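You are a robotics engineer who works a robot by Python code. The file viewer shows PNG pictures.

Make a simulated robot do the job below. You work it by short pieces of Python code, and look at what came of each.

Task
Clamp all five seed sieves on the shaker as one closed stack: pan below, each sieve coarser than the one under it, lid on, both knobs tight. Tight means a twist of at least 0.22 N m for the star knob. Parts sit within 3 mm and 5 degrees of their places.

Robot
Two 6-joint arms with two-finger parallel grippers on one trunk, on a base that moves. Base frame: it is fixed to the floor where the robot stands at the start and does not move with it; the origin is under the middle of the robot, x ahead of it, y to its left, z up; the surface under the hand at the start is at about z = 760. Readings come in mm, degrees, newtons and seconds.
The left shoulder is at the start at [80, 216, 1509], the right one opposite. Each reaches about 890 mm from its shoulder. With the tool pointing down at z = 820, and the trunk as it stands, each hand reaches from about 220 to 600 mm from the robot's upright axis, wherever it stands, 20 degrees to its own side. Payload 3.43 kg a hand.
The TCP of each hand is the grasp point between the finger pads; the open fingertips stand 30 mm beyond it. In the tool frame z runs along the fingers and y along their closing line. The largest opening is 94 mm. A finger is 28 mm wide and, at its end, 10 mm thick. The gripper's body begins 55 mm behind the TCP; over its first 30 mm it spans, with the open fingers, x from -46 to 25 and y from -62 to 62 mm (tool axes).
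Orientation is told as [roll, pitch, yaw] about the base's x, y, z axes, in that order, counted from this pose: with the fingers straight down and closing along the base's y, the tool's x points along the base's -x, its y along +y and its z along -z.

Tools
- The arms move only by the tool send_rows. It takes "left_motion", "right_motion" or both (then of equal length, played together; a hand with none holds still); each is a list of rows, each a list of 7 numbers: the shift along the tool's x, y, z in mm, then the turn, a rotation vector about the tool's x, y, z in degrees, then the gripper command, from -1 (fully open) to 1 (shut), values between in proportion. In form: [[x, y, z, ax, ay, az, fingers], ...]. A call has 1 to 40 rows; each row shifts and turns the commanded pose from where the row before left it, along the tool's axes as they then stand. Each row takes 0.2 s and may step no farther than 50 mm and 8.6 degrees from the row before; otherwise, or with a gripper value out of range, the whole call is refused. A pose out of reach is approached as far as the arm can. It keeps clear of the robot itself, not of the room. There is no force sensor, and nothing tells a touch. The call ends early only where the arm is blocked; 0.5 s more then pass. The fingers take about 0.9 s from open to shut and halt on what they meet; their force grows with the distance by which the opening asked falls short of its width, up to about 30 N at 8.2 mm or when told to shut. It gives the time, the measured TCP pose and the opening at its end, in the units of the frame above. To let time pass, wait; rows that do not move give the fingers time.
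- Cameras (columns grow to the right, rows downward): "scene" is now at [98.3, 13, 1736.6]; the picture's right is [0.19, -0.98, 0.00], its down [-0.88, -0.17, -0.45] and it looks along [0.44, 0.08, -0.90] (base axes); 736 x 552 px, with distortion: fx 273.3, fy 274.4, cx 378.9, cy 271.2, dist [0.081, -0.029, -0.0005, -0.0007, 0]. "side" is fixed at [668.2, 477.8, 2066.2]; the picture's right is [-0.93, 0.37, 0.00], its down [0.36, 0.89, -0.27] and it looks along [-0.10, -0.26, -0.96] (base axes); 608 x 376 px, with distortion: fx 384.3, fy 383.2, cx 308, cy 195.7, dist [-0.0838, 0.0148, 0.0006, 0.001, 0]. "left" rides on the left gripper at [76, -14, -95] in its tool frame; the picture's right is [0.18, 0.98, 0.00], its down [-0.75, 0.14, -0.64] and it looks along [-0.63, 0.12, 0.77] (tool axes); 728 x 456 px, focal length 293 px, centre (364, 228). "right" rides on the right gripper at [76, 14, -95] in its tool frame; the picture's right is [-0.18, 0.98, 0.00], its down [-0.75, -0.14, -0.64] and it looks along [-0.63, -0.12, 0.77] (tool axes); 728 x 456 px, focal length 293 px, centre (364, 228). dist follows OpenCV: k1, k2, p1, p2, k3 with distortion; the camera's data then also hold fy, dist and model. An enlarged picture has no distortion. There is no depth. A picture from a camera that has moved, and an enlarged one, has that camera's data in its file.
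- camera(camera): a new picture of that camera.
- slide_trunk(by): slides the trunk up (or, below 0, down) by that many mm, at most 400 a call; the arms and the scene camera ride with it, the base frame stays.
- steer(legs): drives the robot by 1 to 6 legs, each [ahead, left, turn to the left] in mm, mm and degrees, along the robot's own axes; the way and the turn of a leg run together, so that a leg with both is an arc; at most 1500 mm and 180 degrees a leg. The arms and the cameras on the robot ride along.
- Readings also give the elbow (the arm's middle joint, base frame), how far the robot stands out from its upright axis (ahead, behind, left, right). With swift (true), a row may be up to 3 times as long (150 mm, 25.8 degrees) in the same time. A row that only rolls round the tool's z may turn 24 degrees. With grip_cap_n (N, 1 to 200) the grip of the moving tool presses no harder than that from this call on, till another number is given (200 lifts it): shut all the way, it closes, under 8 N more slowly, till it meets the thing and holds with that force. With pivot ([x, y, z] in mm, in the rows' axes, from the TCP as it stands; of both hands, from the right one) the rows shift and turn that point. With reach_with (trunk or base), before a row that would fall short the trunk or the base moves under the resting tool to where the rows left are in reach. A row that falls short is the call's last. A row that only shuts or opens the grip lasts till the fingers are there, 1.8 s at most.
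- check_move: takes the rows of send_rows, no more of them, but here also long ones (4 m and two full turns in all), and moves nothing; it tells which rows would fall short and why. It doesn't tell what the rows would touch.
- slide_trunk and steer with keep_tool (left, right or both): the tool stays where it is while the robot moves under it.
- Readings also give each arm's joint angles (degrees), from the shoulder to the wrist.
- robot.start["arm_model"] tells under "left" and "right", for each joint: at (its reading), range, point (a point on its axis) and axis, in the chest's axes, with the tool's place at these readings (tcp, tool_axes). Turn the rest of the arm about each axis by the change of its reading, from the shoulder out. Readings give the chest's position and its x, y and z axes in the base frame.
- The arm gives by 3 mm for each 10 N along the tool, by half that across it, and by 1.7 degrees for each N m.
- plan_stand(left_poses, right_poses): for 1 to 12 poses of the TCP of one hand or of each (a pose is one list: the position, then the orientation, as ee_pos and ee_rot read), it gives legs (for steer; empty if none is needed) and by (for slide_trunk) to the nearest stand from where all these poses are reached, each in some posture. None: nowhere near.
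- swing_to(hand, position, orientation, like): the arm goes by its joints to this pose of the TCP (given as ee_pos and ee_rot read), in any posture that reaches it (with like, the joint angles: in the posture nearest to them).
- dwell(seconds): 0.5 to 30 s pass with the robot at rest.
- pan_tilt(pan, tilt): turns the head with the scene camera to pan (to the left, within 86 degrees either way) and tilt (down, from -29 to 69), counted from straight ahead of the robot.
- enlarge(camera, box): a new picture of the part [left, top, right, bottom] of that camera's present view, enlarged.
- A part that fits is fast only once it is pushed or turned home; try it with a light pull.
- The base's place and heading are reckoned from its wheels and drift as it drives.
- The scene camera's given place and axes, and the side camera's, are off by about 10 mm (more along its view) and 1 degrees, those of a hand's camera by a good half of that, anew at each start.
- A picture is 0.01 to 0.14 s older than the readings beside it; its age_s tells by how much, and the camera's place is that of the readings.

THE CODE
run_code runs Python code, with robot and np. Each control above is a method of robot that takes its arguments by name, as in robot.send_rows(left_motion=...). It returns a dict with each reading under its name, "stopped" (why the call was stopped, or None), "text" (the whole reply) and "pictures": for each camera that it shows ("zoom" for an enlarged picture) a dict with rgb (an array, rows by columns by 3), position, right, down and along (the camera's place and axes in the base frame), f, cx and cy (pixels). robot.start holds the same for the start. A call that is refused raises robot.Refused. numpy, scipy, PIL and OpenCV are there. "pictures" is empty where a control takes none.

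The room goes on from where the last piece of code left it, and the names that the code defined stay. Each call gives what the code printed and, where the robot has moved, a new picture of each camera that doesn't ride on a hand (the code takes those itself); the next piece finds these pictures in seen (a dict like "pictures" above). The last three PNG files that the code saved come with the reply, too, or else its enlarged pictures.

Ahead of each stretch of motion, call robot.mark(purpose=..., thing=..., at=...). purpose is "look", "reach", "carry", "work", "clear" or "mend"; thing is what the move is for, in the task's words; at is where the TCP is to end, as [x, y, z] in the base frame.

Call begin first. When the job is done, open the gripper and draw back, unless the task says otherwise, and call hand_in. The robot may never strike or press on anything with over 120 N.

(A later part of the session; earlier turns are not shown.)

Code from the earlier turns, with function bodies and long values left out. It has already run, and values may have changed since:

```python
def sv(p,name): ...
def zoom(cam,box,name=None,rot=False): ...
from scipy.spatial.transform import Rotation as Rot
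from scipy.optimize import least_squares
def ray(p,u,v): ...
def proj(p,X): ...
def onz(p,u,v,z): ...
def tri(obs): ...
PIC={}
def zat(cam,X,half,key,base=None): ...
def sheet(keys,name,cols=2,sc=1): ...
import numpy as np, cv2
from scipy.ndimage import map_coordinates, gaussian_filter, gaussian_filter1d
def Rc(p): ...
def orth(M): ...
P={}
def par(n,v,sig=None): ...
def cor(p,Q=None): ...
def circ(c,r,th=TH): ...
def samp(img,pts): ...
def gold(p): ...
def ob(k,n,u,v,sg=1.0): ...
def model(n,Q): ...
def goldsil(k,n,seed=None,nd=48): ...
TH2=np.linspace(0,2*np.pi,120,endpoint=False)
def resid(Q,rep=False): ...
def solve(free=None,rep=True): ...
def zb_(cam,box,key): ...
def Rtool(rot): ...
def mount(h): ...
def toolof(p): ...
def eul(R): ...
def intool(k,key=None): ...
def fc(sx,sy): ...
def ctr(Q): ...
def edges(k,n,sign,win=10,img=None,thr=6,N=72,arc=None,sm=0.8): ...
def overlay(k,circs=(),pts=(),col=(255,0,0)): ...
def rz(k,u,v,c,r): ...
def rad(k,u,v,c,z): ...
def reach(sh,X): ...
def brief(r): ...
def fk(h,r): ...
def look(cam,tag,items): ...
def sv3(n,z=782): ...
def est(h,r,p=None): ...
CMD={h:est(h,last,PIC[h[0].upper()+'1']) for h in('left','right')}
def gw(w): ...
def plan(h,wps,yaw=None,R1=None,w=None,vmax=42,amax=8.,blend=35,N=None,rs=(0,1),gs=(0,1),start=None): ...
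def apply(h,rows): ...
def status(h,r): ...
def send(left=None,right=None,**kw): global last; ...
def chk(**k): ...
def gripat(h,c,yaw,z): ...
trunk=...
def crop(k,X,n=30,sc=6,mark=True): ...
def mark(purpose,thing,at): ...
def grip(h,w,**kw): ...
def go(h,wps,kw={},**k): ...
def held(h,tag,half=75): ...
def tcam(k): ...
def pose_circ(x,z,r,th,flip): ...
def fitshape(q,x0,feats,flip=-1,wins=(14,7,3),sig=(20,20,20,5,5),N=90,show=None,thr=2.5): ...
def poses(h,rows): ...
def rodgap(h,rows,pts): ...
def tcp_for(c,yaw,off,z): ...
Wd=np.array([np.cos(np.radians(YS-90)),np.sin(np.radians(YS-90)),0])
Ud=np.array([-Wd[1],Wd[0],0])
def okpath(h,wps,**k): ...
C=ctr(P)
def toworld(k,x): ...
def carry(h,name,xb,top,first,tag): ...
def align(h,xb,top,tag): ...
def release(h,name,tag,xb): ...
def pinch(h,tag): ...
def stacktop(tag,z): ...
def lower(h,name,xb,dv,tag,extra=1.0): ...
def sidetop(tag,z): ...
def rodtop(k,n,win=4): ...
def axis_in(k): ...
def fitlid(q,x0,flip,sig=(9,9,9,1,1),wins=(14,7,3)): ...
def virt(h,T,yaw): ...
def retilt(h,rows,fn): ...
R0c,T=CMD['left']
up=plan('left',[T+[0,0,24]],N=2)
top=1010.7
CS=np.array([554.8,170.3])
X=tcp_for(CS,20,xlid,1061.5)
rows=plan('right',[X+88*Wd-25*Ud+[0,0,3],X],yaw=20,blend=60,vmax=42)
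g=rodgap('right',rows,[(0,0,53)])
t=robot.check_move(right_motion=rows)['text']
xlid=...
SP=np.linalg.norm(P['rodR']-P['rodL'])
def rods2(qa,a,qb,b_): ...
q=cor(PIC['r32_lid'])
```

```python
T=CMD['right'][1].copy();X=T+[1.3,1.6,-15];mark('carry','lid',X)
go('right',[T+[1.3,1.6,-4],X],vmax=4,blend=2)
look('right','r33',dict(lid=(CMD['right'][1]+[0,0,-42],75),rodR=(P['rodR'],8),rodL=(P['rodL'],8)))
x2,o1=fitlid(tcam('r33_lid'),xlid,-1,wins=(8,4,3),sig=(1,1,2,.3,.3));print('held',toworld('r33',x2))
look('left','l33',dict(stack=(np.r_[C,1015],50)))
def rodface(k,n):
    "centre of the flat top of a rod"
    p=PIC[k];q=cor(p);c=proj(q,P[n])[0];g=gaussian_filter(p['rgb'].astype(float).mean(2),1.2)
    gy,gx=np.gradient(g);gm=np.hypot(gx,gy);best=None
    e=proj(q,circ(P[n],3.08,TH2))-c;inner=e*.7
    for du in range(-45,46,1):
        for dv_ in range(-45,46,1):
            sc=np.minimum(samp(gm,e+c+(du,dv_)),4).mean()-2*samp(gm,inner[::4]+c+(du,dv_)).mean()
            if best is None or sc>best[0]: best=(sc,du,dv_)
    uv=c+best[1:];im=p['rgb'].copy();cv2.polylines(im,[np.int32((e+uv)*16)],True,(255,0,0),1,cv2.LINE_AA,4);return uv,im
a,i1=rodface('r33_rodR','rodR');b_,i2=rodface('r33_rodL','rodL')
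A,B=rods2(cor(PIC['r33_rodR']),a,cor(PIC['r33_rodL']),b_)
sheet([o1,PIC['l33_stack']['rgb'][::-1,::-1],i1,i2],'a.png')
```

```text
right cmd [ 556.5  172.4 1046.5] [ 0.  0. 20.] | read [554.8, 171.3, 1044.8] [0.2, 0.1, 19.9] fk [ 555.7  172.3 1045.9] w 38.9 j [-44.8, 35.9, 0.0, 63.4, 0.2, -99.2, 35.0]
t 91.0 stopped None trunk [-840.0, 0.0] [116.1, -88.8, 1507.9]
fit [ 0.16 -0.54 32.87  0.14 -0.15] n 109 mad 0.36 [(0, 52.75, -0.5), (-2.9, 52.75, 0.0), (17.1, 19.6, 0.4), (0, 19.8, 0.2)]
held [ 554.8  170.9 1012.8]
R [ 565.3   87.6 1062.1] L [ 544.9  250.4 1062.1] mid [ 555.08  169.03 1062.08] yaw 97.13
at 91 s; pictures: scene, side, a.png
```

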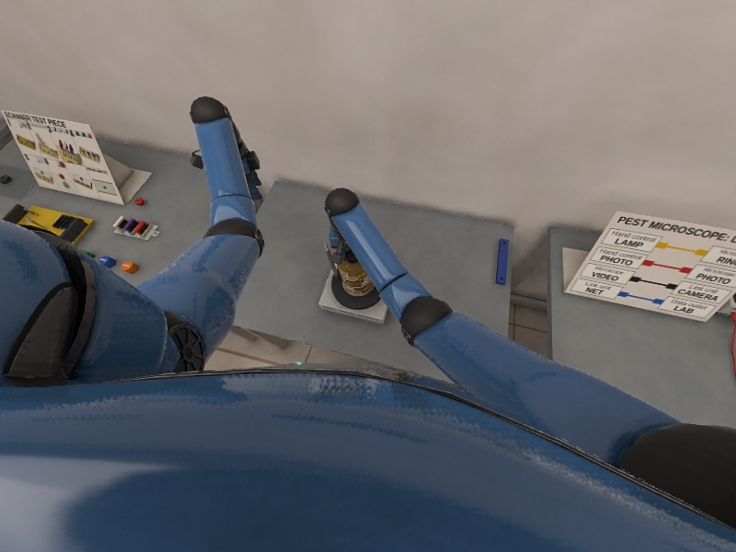

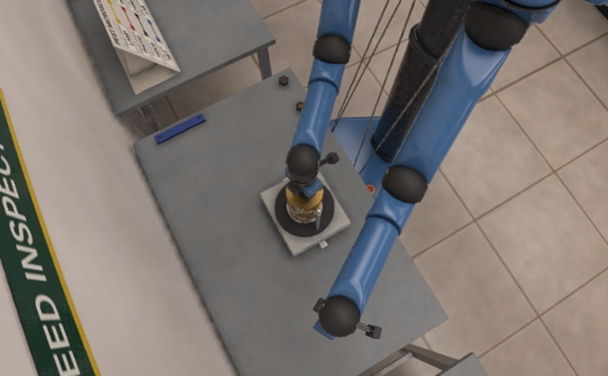

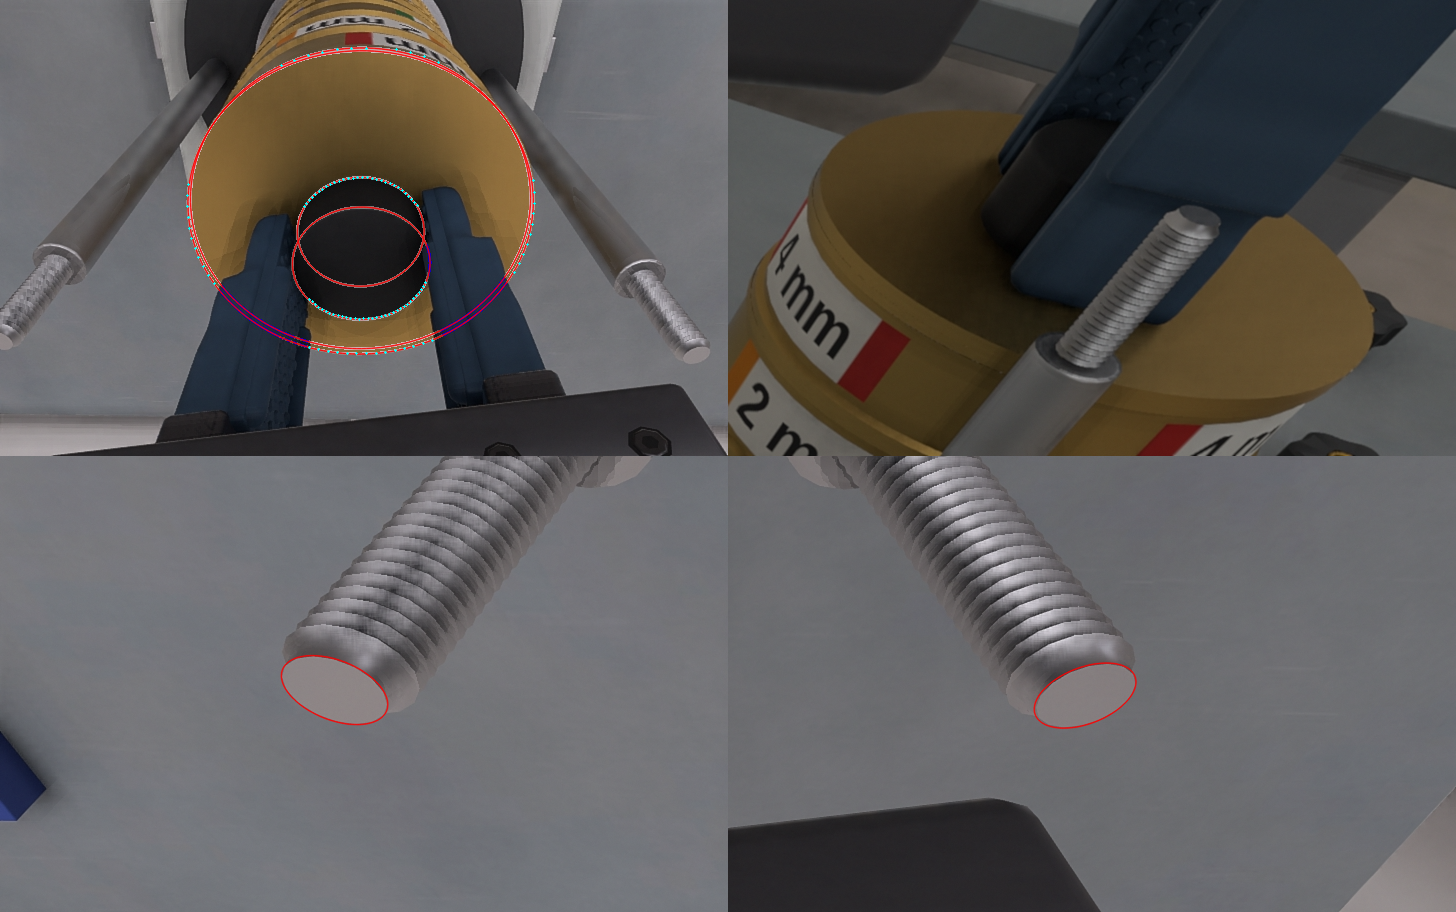

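```python
T=CMD['right'][1].copy();mark('clear','lid',T+[0,0,58]);grip('right',54)
look('right','r34',dict(lid=(CMD['right'][1]+[0,0,-42],75),rodR=(P['rodR'],8),rodL=(P['rodL'],8)))
x2,o1=fitlid(tcam('r34_lid'),x2,-1,wins=(8,4,3),sig=(1,1,2,.3,.3))
a,i1=rodface('r34_rodR','rodR');b_,i2=rodface('r34_rodL','rodL')
A,B=rods2(cor(PIC['r34_rodR']),a,cor(PIC['r34_rodL']),b_)
LIDOFF=toworld('r34',x2)-(A+B)/2;print('lid - rod mid',np.array2string(LIDOFF,precision=2))
look('right','r34',dict(shR=(P['rodR']-[0,0,30],14)))
sv({'rgb':overlay('r34_shR',[(A-[0,0,z],7) for z in(30,32,34)])},'a.png')
hb=(P['h1']+P['h2'])/2;d=P['h2']-P['h1'];YB=np.degrees(np.arctan2(d[1],d[0]));print(hb,YB)
X=np.array([hb[0]+1,hb[1]+0.5,1128])
rows=plan('right',[T+[0,0,62],[680,60,1112],X],yaw=YB,w=50,blend=45,vmax=44)
for R,T_ in poses('right',rows)[:8]: print(T_)
t=robot.check_move(right_motion=rows)['text'];print(t,rodgap('right',rows,[(0,0,40)]))
if 'short' not in t:
    mark('reach','clamp bar',[X[0],X[1],792]);send(right=rows)
    look('right','r35',dict(bar=(hb,110)));look('scene','c35',dict(shk=([556,170,960],110)))
    look('left','l35',dict(stack=(np.r_[C,1015],50)))
    sheet([overlay('r35_bar',[(P['h1'],5),(P['h2'],5)]),'c35_shk',PIC['l35_stack']['rgb'][::-1,::-1]],'b.png')
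```

```text
right cmd [ 556.5  172.4 1046.5] [ 0.  0. 20.] | read [555.0, 171.7, 1044.7] [0.1, 0.1, 19.9] fk [ 555.6  172.  1045.2] w 53.7 j [-44.8, 35.9, 0.0, 63.3, 0.1, -99.2, 35.0]
t 92.2 stopped None trunk [-840.0, 0.0] [116.0, -88.7, 1507.8]
fit [-0.27 -2.09 33.18  0.36 -0.27] n 119 mad 0.20 [(0, 52.75, -0.4), (-2.9, 52.75, 0.3), (17.1, 19.6, 0.1), (0, 19.8, 0.0)]
R [ 565.3   87.6 1062.2] L [ 544.9  250.4 1062.2] mid [ 555.07  169.04 1062.18] yaw 97.13
lid - rod mid [  0.91   0.88 -49.62]
[ 871.1 -303.3  772.1] 7.345274924982274
[ 556.5  172.4 1049.9]
[ 556.5  172.4 1059.9]
[ 557.4  171.6 1076.7]
[ 564.9  164.8 1097.4]
[ 585.1  146.4 1109. ]
[ 612.4  121.6 1110.1]
[ 643.5   93.3 1111. ]
[ 672.8   62.8 1112. ]
every row is in reach [10.1]
right cmd [ 872.1 -302.8 1128. ] [0.  0.  7.3] | read [871.4, -305.4, 1124.1] [0.3, 0.1, 7.6] fk [ 870.5 -304.4 1125. ] w 49.8 j [11.6, 55.4, 0.0, 40.8, 0.3, -96.3, -9.2]
t 96.8 stopped None trunk [-840.0, 0.0] [116.2, -88.8, 1507.8]
at 97 s; pictures: scene, side, a.png, b.png
```

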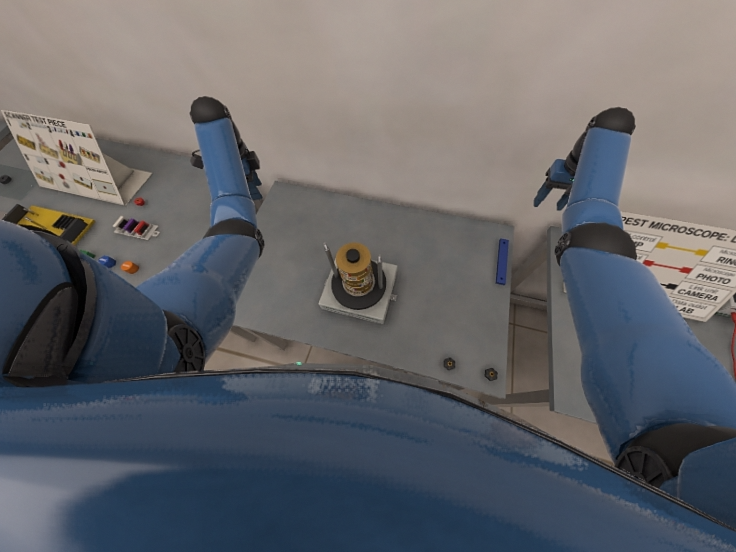

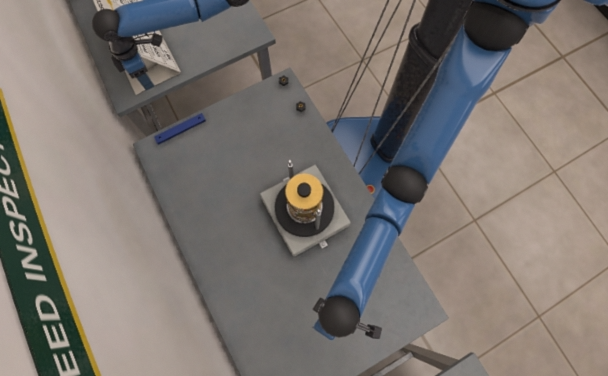

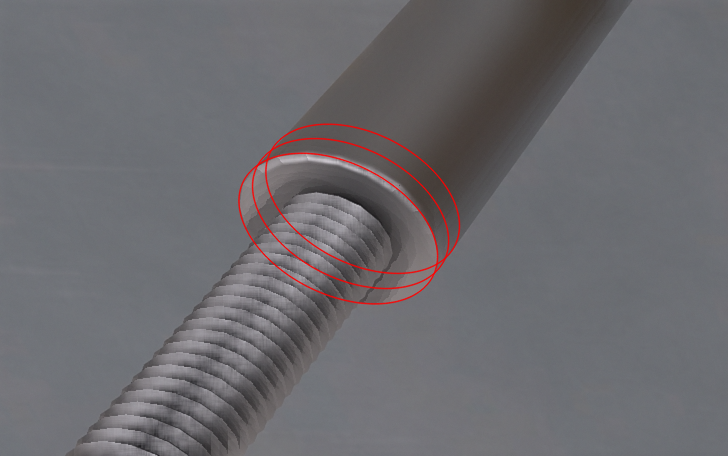

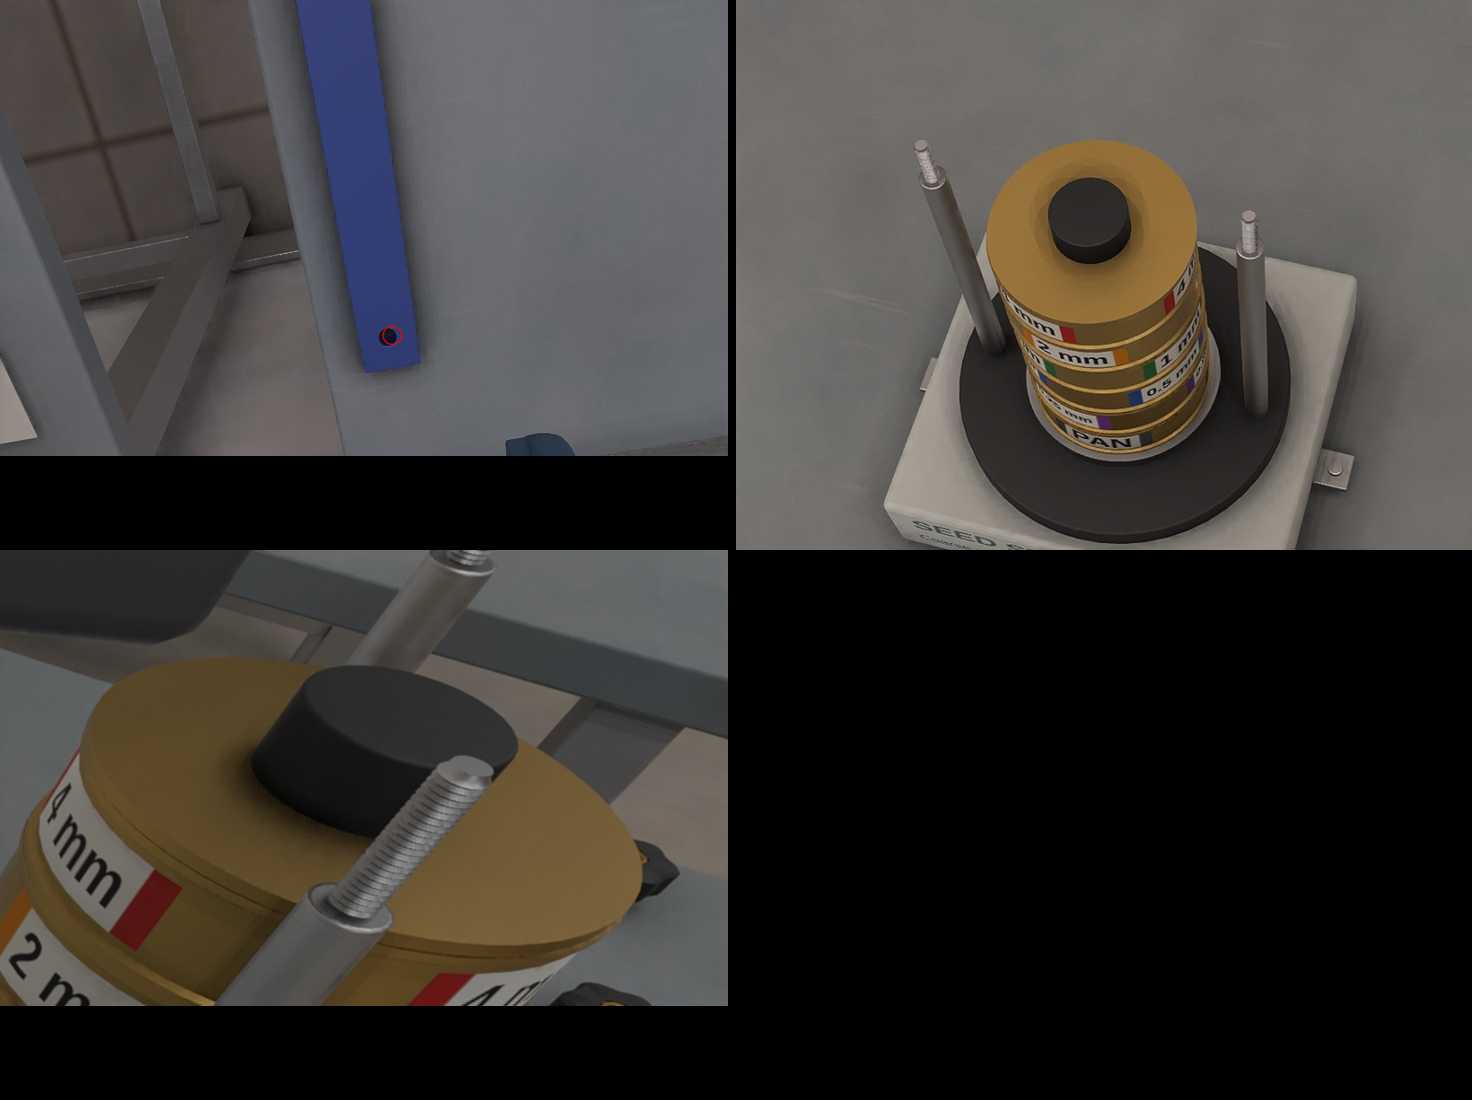

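```python
trunk(-305)
look('right','r36',dict(bar=(hb,110),h2=(P['h2'],15)))
sheet([overlay('r36',[(P['h1'],5),(P['h2'],5)]),overlay('r36_h2',[(P['h2'],5)])],'a.png');print(toolof(PIC['r36'])[1],eul(toolof(PIC['r36'])[0]))
look('side','s36',dict(bar=(hb,80)));sv(PIC['s36_bar'],'b.png')
```

```text
left cmd [620. 510. 819.] [  0.   0. -55.] | read [620.3, 510.0, 818.5] [0.1, -0.1, -55.3] fk [620.8 509.1 817.8] w 44.0 j [28.9, 44.3, 0.0, 62.1, 0.2, -106.3, -94.0]
right cmd [ 872.1 -302.8  823. ] [0.  0.  7.3] | read [870.7, -304.9, 819.8] [0.2, 0.1, 7.6] fk [ 870.9 -306.1  819.8] w 49.8 j [11.6, 55.4, 0.0, 40.9, 0.2, -96.3, -9.1]
t 101.0 None [-535.0, 305.0] [116.2, -90.2, 1202.1]
[ 870.8 -304.5  820.5] [0.2 0.1 7.6]
at 101 s; pictures: scene, side, a.png, b.png
```

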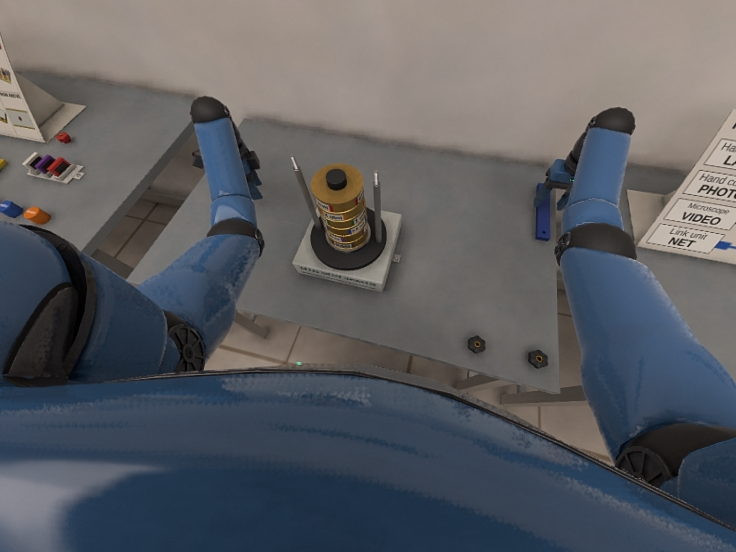

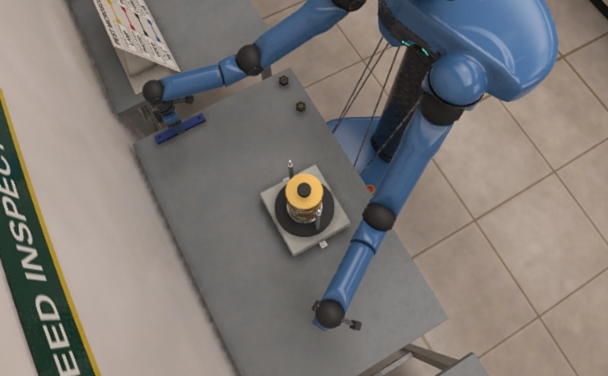

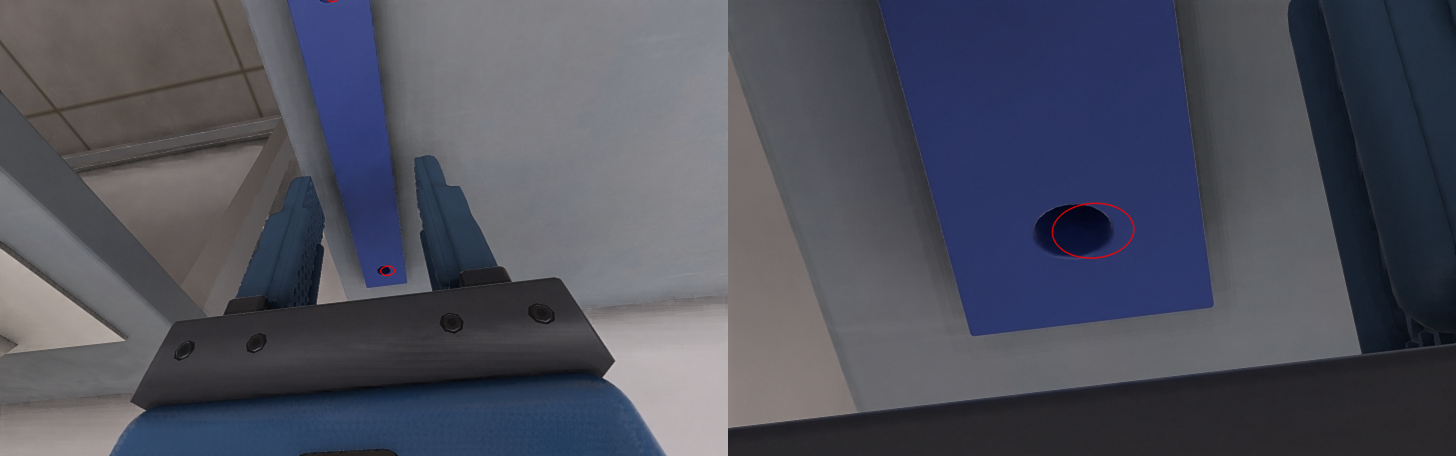

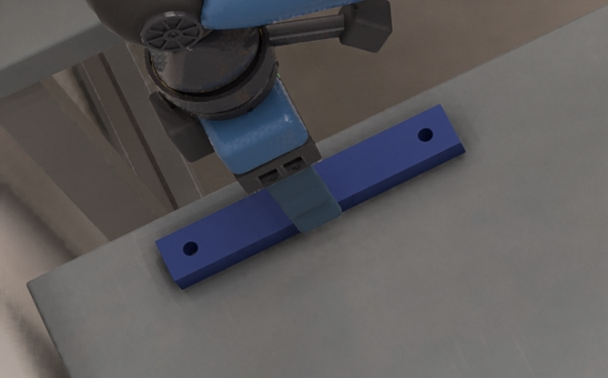

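```python
look('right','r36',dict(h1=(P['h1'],15)))
q=cor(PIC['r36_h2'])
def blue(p): im=p['rgb'].astype(float);return im[...,2]-im[...,0]
for z in(770,772,774):
    a=onz(q,244,335,z);b_=onz(q,486,306,z);h=onz(q,345,231,z);print(z,a,b_,np.linalg.norm(a-b_),h,(a+b_)/2-h,np.linalg.norm(onz(q,305,233,z)-onz(q,386,229,z)))
q=cor(PIC['r26_bar']);a=onz(q,260,114,772);print(a,onz(q,131,110,772))
d=ray(q,292,106);t=((a-q['position'])[:2]@d[:2])/(d[:2]@d[:2]);print('bottom corner',q['position']+t*d)
q=cor(PIC['r1_h1']);a=onz(q,400,169,772);d=ray(q,396,134);t=((a-q['position'])[:2]@d[:2])/(d[:2]@d[:2]);print(a,'bottom corner',q['position']+t*d)
sv({'rgb':overlay('r36_h1',[(P['h1'],5)])},'a.png')
```

```text
770 [ 974.4 -308.6  770. ] [ 970.3 -276.9  770. ] 31.973859273792108 [ 954.7 -295.1  770. ] [17.6  2.4  0. ] 10.099396658292314
772 [ 971.9 -308.5  772. ] [ 967.9 -277.3  772. ] 31.538290984531024 [ 952.5 -295.2  772. ] [17.4  2.3  0. ] 9.961816240259083
774 [ 969.3 -308.4  774. ] [ 965.4 -277.6  774. ] 31.102722695269883 [ 950.2 -295.3  774. ] [17.1  2.3  0. ] 9.824235822225967
[ 770.  -301.9  772. ] [ 774.1 -332.6  772. ]
bottom corner [ 770.2 -301.8  759. ]
[ 770.8 -299.8  772. ] bottom corner [ 770.8 -299.8  758.8]
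at 101 s; pictures: a.png
```

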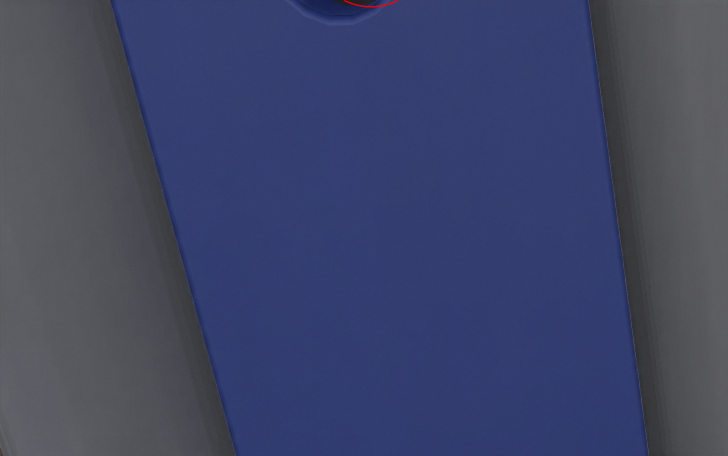

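```python
q=cor(PIC['r36_h1']);e=onz(q,338,24,772);l,r_=onz(q,172,228,772),onz(q,620,228,772);print(e,l,r_)
h2=np.array([952.5,-295.2,772]);m=(l+r_)/2;d=h2-m;YB=np.degrees(np.arctan2(d[1],d[0]));u=d/np.linalg.norm(d);print(YB,(h2-e)@u)
Rp,Tp=toolof(PIC['r36']);tgt=h2-u*(82+15);tgt[2]=791.8
X=CMD['right'][1]+tgt-Tp;print(X)
R1=Rtool([0,0,YB])@Rp.T@CMD['right'][0]
mark('reach','clamp bar',tgt)
rows=plan('right',[X],R1=R1,w=46,vmax=12);print(robot.check_move(right_motion=rows)['text'])
send(right=rows+[[0]*6+[1]])
R,T=CMD['right']
look('right','r37',dict(h1=(T+R@[67,0,22],15),mid=(T+R@[30,0,22],50)))
sheet(['r37','r37_h1','r37_mid'],'a.png')
```

```text
[ 795.6 -316.4  772. ] [ 806.7 -330.   772. ] [ 808.4 -297.5  772. ]
7.294185748109779 158.3060364351115
[ 857.6 -305.8  794.3]
every row is in reach
right cmd [ 857.6 -305.8  794.3] [-0.2 -0.1  7.1] | read [857.0, -307.0, 791.0] [-0.1, -0.3, 7.2] fk [ 856.1 -307.5  790.7] w 31.7 j [11.7, 50.5, 0.0, 45.4, 0.0, -95.6, -8.9]
t 103.4 stopped None trunk [-535.0, 305.0] [116.7, -90.3, 1202.1]
at 103 s; pictures: scene, side, a.png
```

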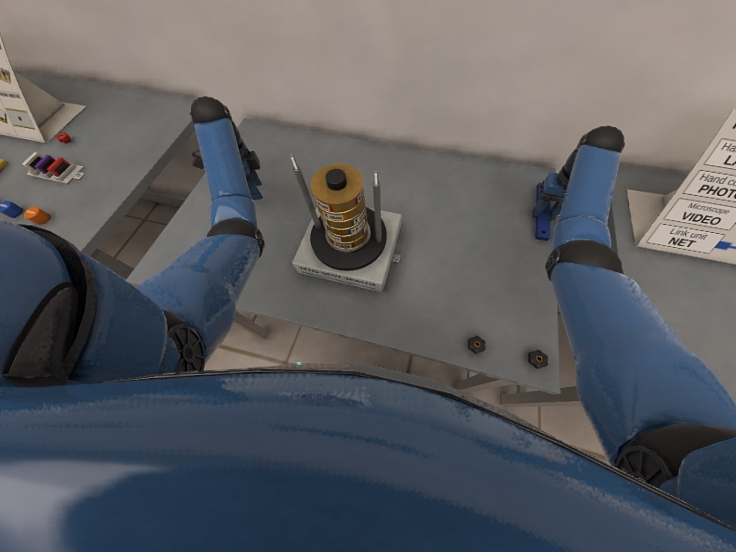

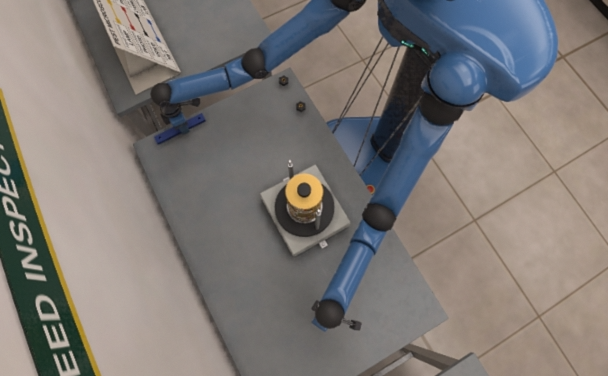

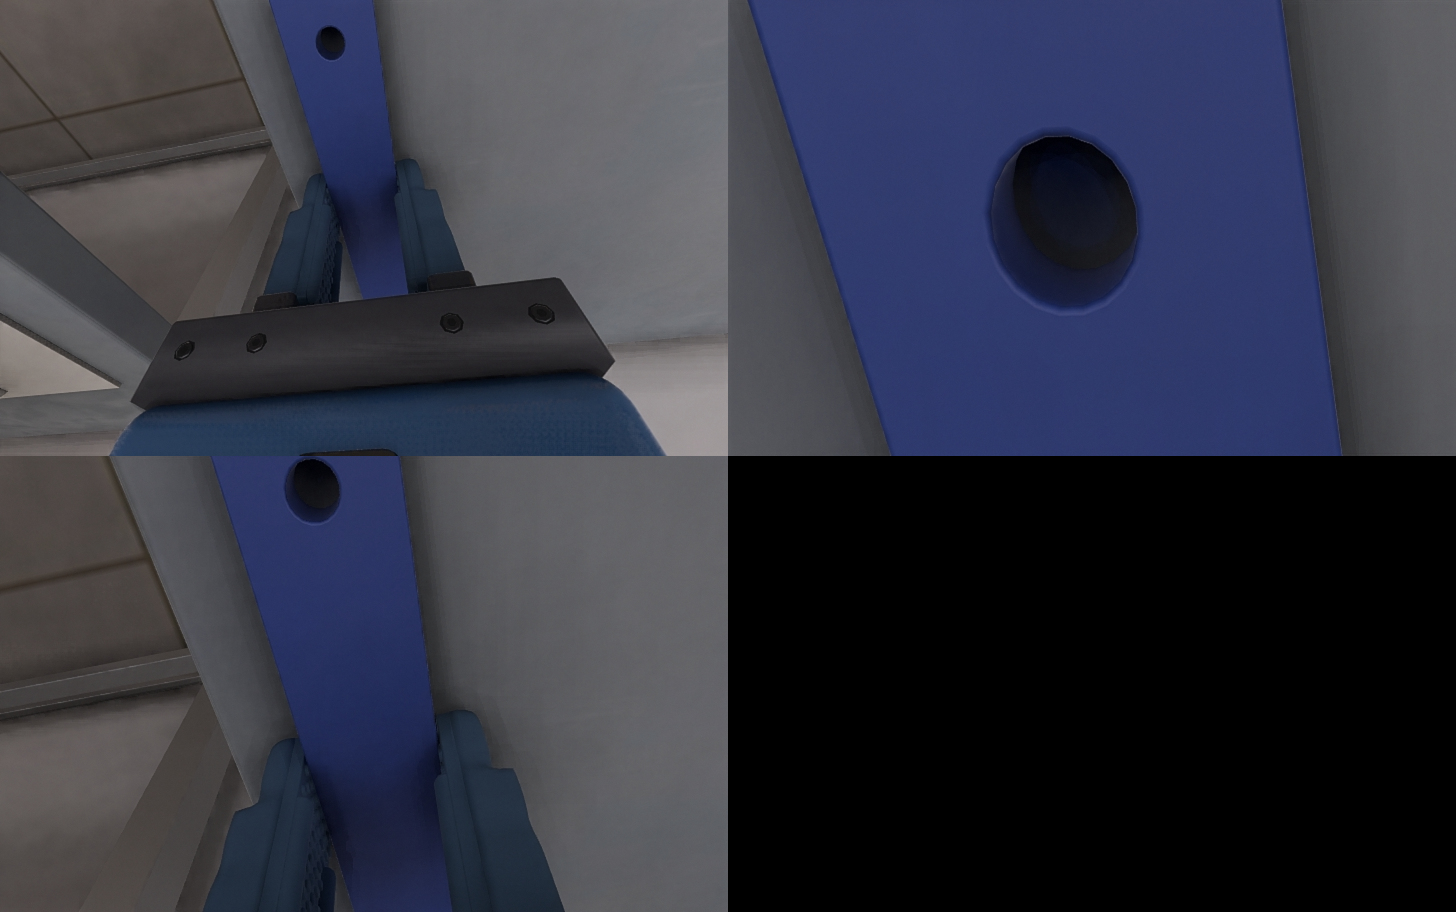

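```python
def fitbar(tag,x0,Wb=31.8,wins=(12,5,3)):
    "x: near hole's top centre in the tool frame, pitch and yaw (deg)"
    x=np.array(x0,float);qs=[tcam(tag+'_h1'),tcam(tag+'_mid')]
    th=np.linspace(0,2*np.pi,36,endpoint=False);xs=np.linspace(-130,10,71)
    L=np.vstack([np.c_[5*np.cos(th),5*np.sin(th),0*th],np.c_[xs,0*xs+Wb/2,0*xs],np.c_[xs,0*xs-Wb/2,0*xs]])
    Nn=np.vstack([np.c_[np.cos(th),np.sin(th),0*th],np.tile([0,1,0],(71,1)),np.tile([0,-1,0],(71,1))]);Tn=np.cross([0,0,1],Nn)
    def W(x,L): return L@Rot.from_euler('yz',x[3:5],degrees=True).as_matrix().T+x[:3]
    for win in wins:
        M=[]
        for qi,q in enumerate(qs):
            im=q['rgb'].astype(float);g=gaussian_filter(im[...,2]-im[...,1],.9);H,Wd_=g.shape
            a=proj(q,W(x,L));t=proj(q,W(x,L+Tn*.1))-a;nr=np.c_[t[:,1],-t[:,0]];nr/=np.linalg.norm(nr,axis=1)[:,None];nr*=np.sign(((proj(q,W(x,L+Nn))-a)*nr).sum(1))[:,None]
            ss=np.arange(-win,win+.01,.25)
            for i,(e,d) in enumerate(zip(a,nr)):
                if min(e[0],e[1],Wd_-1-e[0],H-1-e[1])<win+1 or (i<36 and qi==1) or (i>=36 and L[i,0]<-48 and L[i,1]>0): continue
                gr=np.gradient(samp(g,e+ss[:,None]*d))*4;gr=abs(gr) if i<36 else -gr;j=gr.argmax()
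                if gr[j]<3 or j<2 or j>len(ss)-3: continue
                w=np.clip(gr-.6*gr[j],0,None)*(abs(ss-ss[j])<2);M.append((qi,i,*(e+d*(w@ss)/w.sum()),*d))
        M=np.array(M);ii=M[:,1].astype(int)
        def F(x):
            X=W(x,L[ii]);p=np.where(M[:,:1]==0,proj(qs[0],X),proj(qs[1],X));return ((p-M[:,2:4])*M[:,4:6]).sum(1)
        x=least_squares(F,x,loss='cauchy',f_scale=max(win/5,.8)).x
    r=F(x);outs=[]
    for qi,q in enumerate(qs):
        o=q['rgb'].copy()
        for m in M[M[:,0]==qi]: cv2.circle(o,(int(round(m[2])),int(round(m[3]))),1,(0,255,255),-1)
        for sl,cl in((slice(0,36),True),(slice(36,107),False),(slice(107,178),False)): cv2.polylines(o,[np.int32(proj(q,W(x,L[sl]))*16)],cl,(255,0,0),1,cv2.LINE_AA,4)
        outs.append(o)
    print('bar',np.array2string(x,precision=2),len(r),'mad %.2f'%np.median(abs(r)),'hole med %.1f'%np.median(r[ii<36]));return x,outs
h=onz(tcam('r37_h1'),336,222,19.5);print(h)
xbar,oo=fitbar('r37',np.r_[h,0,0])
mark('carry','clamp bar',[557,155,1052])
trunk(305)
R,T=CMD['right'];look('right','r38',dict(h1=(T+R@[67,0,22],15),mid=(T+R@[30,0,22],50)))
xbar,o2=fitbar('r38',xbar)
sheet(oo+o2,'a.png')
```

```text
[66.5 -0.4 19.5]
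bar [66.19 -0.37 19.29  0.56 -0.01] 113 mad 0.13 hole med 0.2
left cmd [ 620.  510. 1124.] [  0.   0. -55.] | read [622.1, 508.3, 1120.8] [0.1, -0.1, -55.3] fk [ 620.9  509.4 1121.5] w 44.0 j [28.9, 44.3, 0.0, 62.3, 0.2, -106.5, -94.0]
right cmd [ 857.6 -305.8 1099.3] [-0.2 -0.1  7.1] | read [855.8, -307.8, 1097.1] [-0.1, -0.3, 7.2] fk [ 855.5 -308.1 1095.1] w 31.7 j [11.8, 50.4, 0.0, 45.9, 0.0, -96.0, -9.0]
t 107.6 None [-840.0, 0.0] [116.7, -89.7, 1505.1]
bar [66.19 -0.36 19.29  0.91 -0.  ] 118 mad 0.21 hole med 0.3
at 108 s; pictures: scene, side, a.png
```

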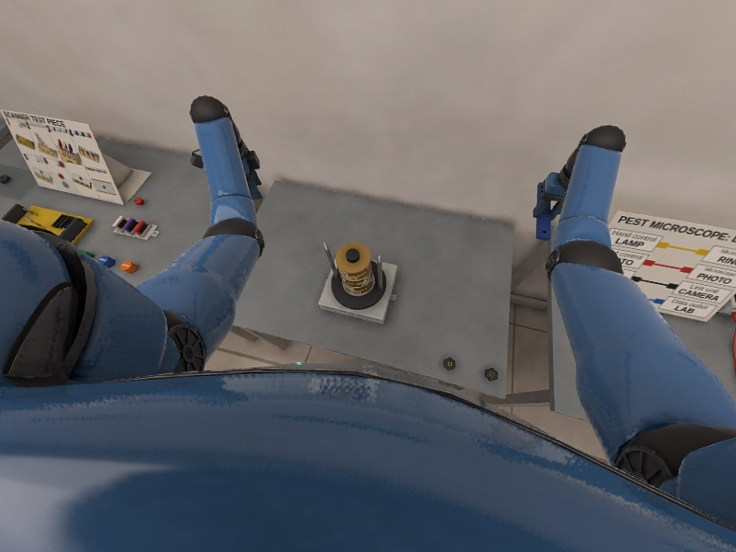

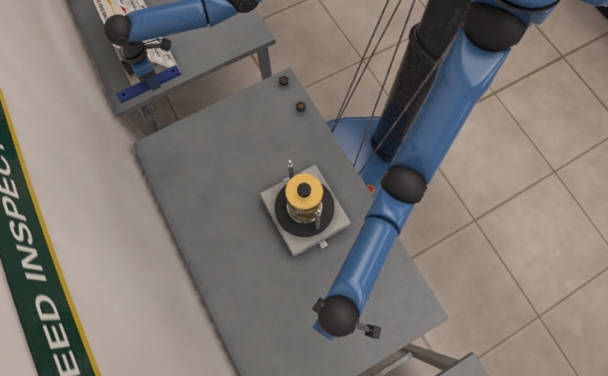

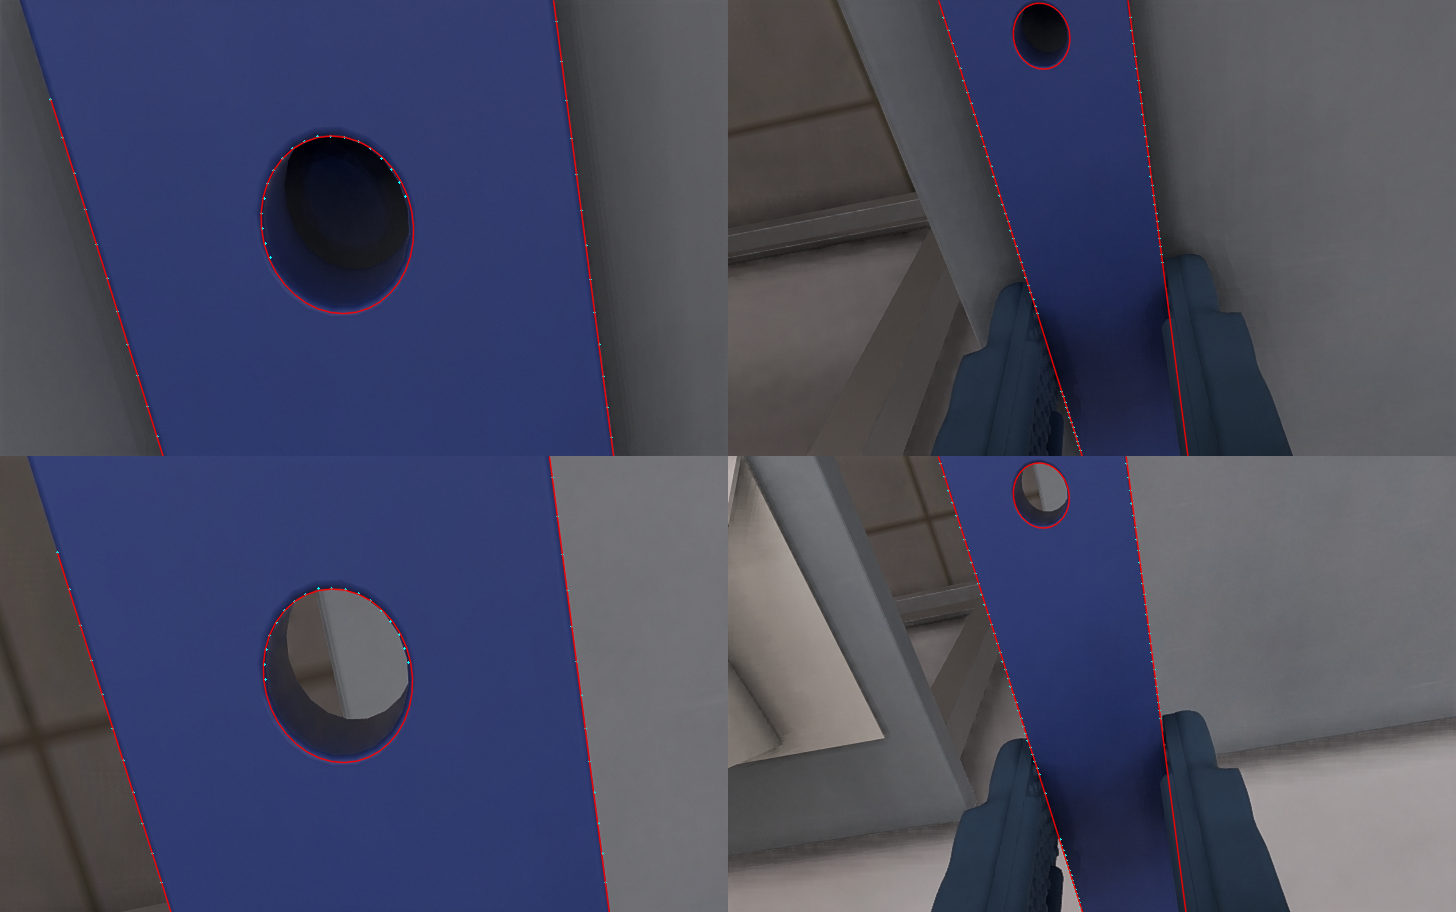

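```python
YR=97.25
X=tcp_for(P['rodR'],YR,xbar,1102.5)+[1,1.2,2.3]
R1=Rot.from_euler('z',YR-7.2,degrees=True).as_matrix()@CMD['right'][0]
rows=plan('right',[[640,60,1122],X],R1=R1,blend=120,vmax=40,amax=7,rs=(0,.85))
for R,T_ in poses('right',rows): print(T_,eul(R))
t=robot.check_move(right_motion=rows)['text'];print(t)
if 'short' not in t:
    send(right=rows)
    def barlook(tag):
        R,T=CMD['right'];look('right',tag,dict(h1=(T+R@[67,0,22],15),mid=(T+R@[30,0,22],50),lid=(np.r_[C,1012],70)))
        look('left','l'+tag[1:],dict(rodL=(P['rodL'],22),rodR=(P['rodR'],22)))
    barlook('r39');xbar,oo=fitbar('r39',xbar)
    sheet([oo[0],'r39_lid',PIC['l39_rodL']['rgb'][::-1,::-1],PIC['l39_rodR']['rgb'][::-1,::-1]],'a.png')
```

```text
[ 855.9 -303.  1099.5] [-0.2 -0.1  8.3]
[ 850.9 -294.5 1100. ] [-0.2 -0.1 12. ]
[ 842.5 -280.4 1100.9] [-0.2 -0.1 17.8]
[ 830.7 -260.7 1102.1] [-0.2 -0.1 24.1]
[ 815.6 -235.3 1103.7] [-0.2 -0.1 30.3]
[ 797.2 -204.3 1105.6] [-0.2 -0.1 36.5]
[ 777.  -170.4 1107.7] [-0.2 -0.1 42.8]
[ 756.9 -136.6 1109.8] [-0.2 -0.1 49. ]
[ 736.8 -102.7 1111.9] [-0.2 -0.1 55.2]
[ 716.7  -68.9 1114. ] [-0.2 -0.1 61.4]
[ 696.5  -35.1 1116. ] [-0.2 -0.1 67.7]
[ 675.7   -1.6 1117.3] [-0.2 -0.1 73.9]
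[ 653.9   31.3 1117.3] [-0.2 -0.1 80.1]
[ 631.2   63.5 1116.1] [-0.2 -0.1 86.4]
[ 609.6   92.4 1113.8] [-0.2 -0.1 92.2]
[ 591.4  115.6 1111.2] [-0.2 -0.1 95.9]
[ 576.9  133.2 1108.7] [-0.2 -0.1 97.1]
[ 566.4  145.7 1106.6] [-0.2 -0.1 97.1]
[ 560.1  153.1 1105.2] [-0.2 -0.1 97.1]
[ 557.9  155.5 1104.8] [-0.2 -0.1 97.1]
every row is in reach
right cmd [ 557.9  155.5 1104.8] [-0.2 -0.1 97.1] | read [557.7, 154.2, 1103.7] [-0.3, -0.3, 96.9] fk [ 557.2  153.2 1104.7] w 31.7 j [-43.7, 34.9, 0.0, 76.1, -0.1, -110.7, -43.2]
t 111.9 stopped None trunk [-840.0, 0.0] [116.3, -90.0, 1506.6]
bar [66.17 -0.33 19.24  0.63 -0.03] 111 mad 0.18 hole med 0.3
at 112 s; pictures: scene, side, a.png
```

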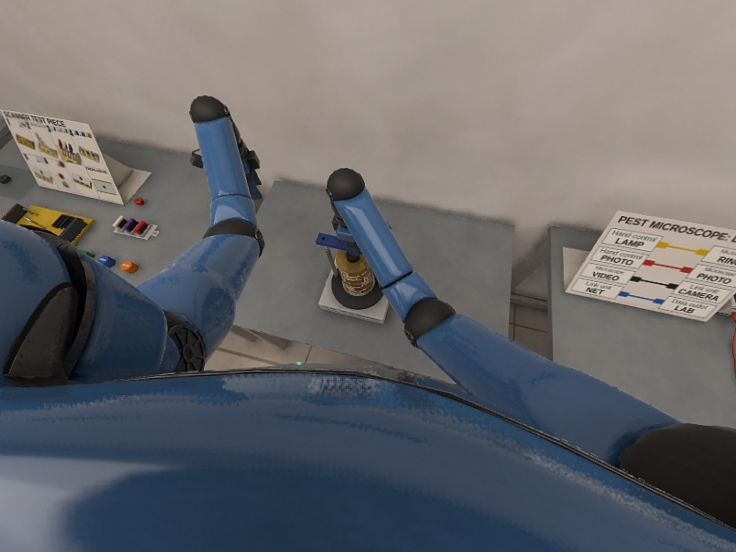

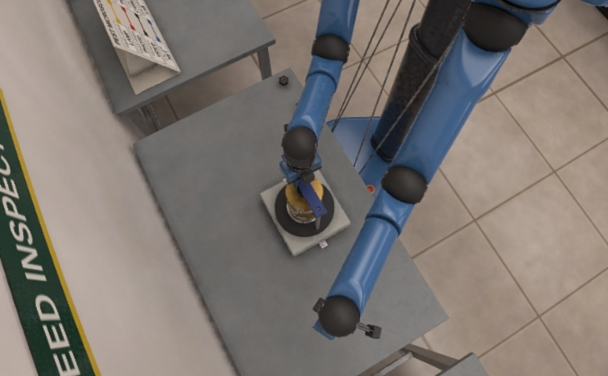

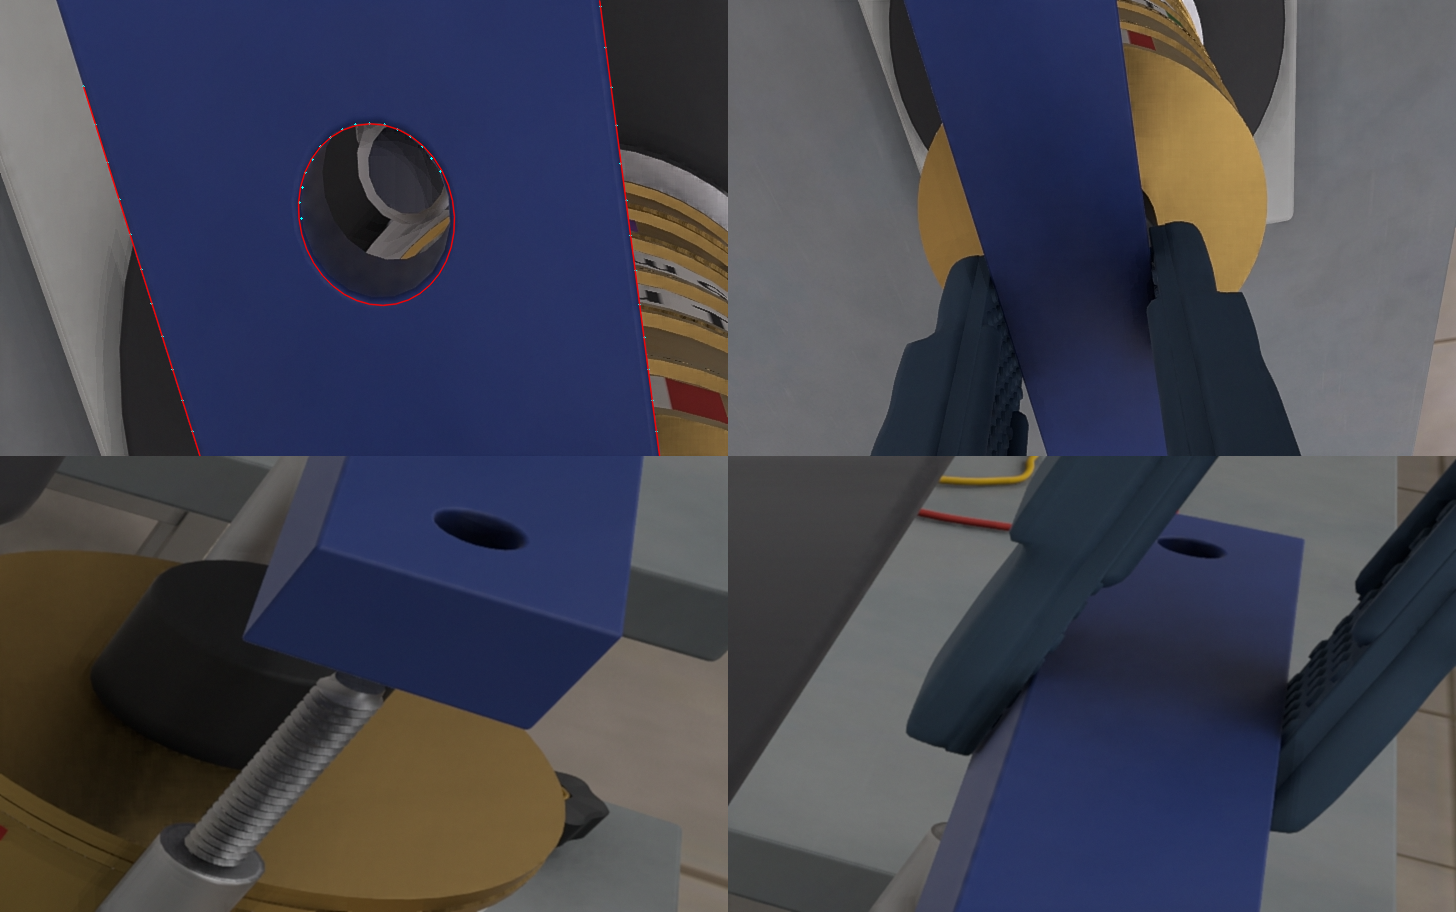

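```python
np.set_printoptions(precision=2)
Rp,Tp=toolof(PIC['r39']);print(Tp,eul(Rp))
Rb=Rot.from_euler('yz',xbar[3:5],degrees=True).as_matrix()
hn=Tp+Rp@(xbar[:3]+Rb@[0,0,13]);hf=Tp+Rp@(xbar[:3]+Rb@[-SP,0,13]);print('holes (bottom)',hn,hf)
q=cor(PIC['r39_h1']);rR=onz(q,406,168,1061.8);print('rod R',rR,'d',rR-hn)
qq=dict(cor(PIC['r39_lid']));g=gold(qq);qq['rgb']=np.repeat(np.clip(128+g*200,0,255)[...,None],3,2).astype(np.uint8)
xl2,o=fitshape(qq,np.r_[C+[.9,.9],1012.2,0,0],[(0,52.75,'far',-1)],flip=1,wins=(7,3),sig=(5,5,1,.02,.02));print('axis from lid',xl2[:3]-LIDOFF,'bar mid',(hn+hf)/2)
q=cor(PIC['l39_rodL']);fl=lambda u,v:(727-u,455-v)
for z in (1083,1084,1085): print(z,onz(q,*fl(480,73),z))
print('rodL shoulder',onz(q,*fl(212,404),1031.1),'top',onz(q,*fl(359,218),1061.1))
q2=cor(PIC['l39_rodR']);print('near hole',onz(q2,*fl(463,92),1084.4))
im=overlay('l39_rodL',[(P['rodL'],3.1),(P['rodL']-[0,0,30],7),(P['rodL']-[0,0,30],4),(hf+[0,0,13],5)])
sheet([im[::-1,::-1],overlay('r39_h1',[(rR,3.1),(rR-[0,0,1],4)]),o],'a.png')
```

```text
[ 557.08  153.94 1104.09] [-0.22 -0.1  96.78]
holes (bottom) [ 565.35   88.2  1071.73] [ 545.9   251.11 1070.22]
rod R [ 565.03   88.44 1061.8 ] d [-0.32  0.24 -9.93]
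fit [ 555.01  170.47 1013.38   -0.      0.  ] n 19 mad 0.14 [(0, 52.75, -0.1)]
axis from lid [ 554.1   169.59 1063.  ] bar mid [ 555.63  169.65 1070.97]
1083 [ 545.94  250.84 1083.  ]
1084 [ 546.09  253.48 1084.  ]
1085 [ 546.23  256.12 1085.  ]
rodL shoulder [ 544.27  253.36 1031.1 ] top [ 545.48  249.69 1061.1 ]
near hole [ 565.89   92.46 1084.4 ]
at 112 s; pictures: a.png
```

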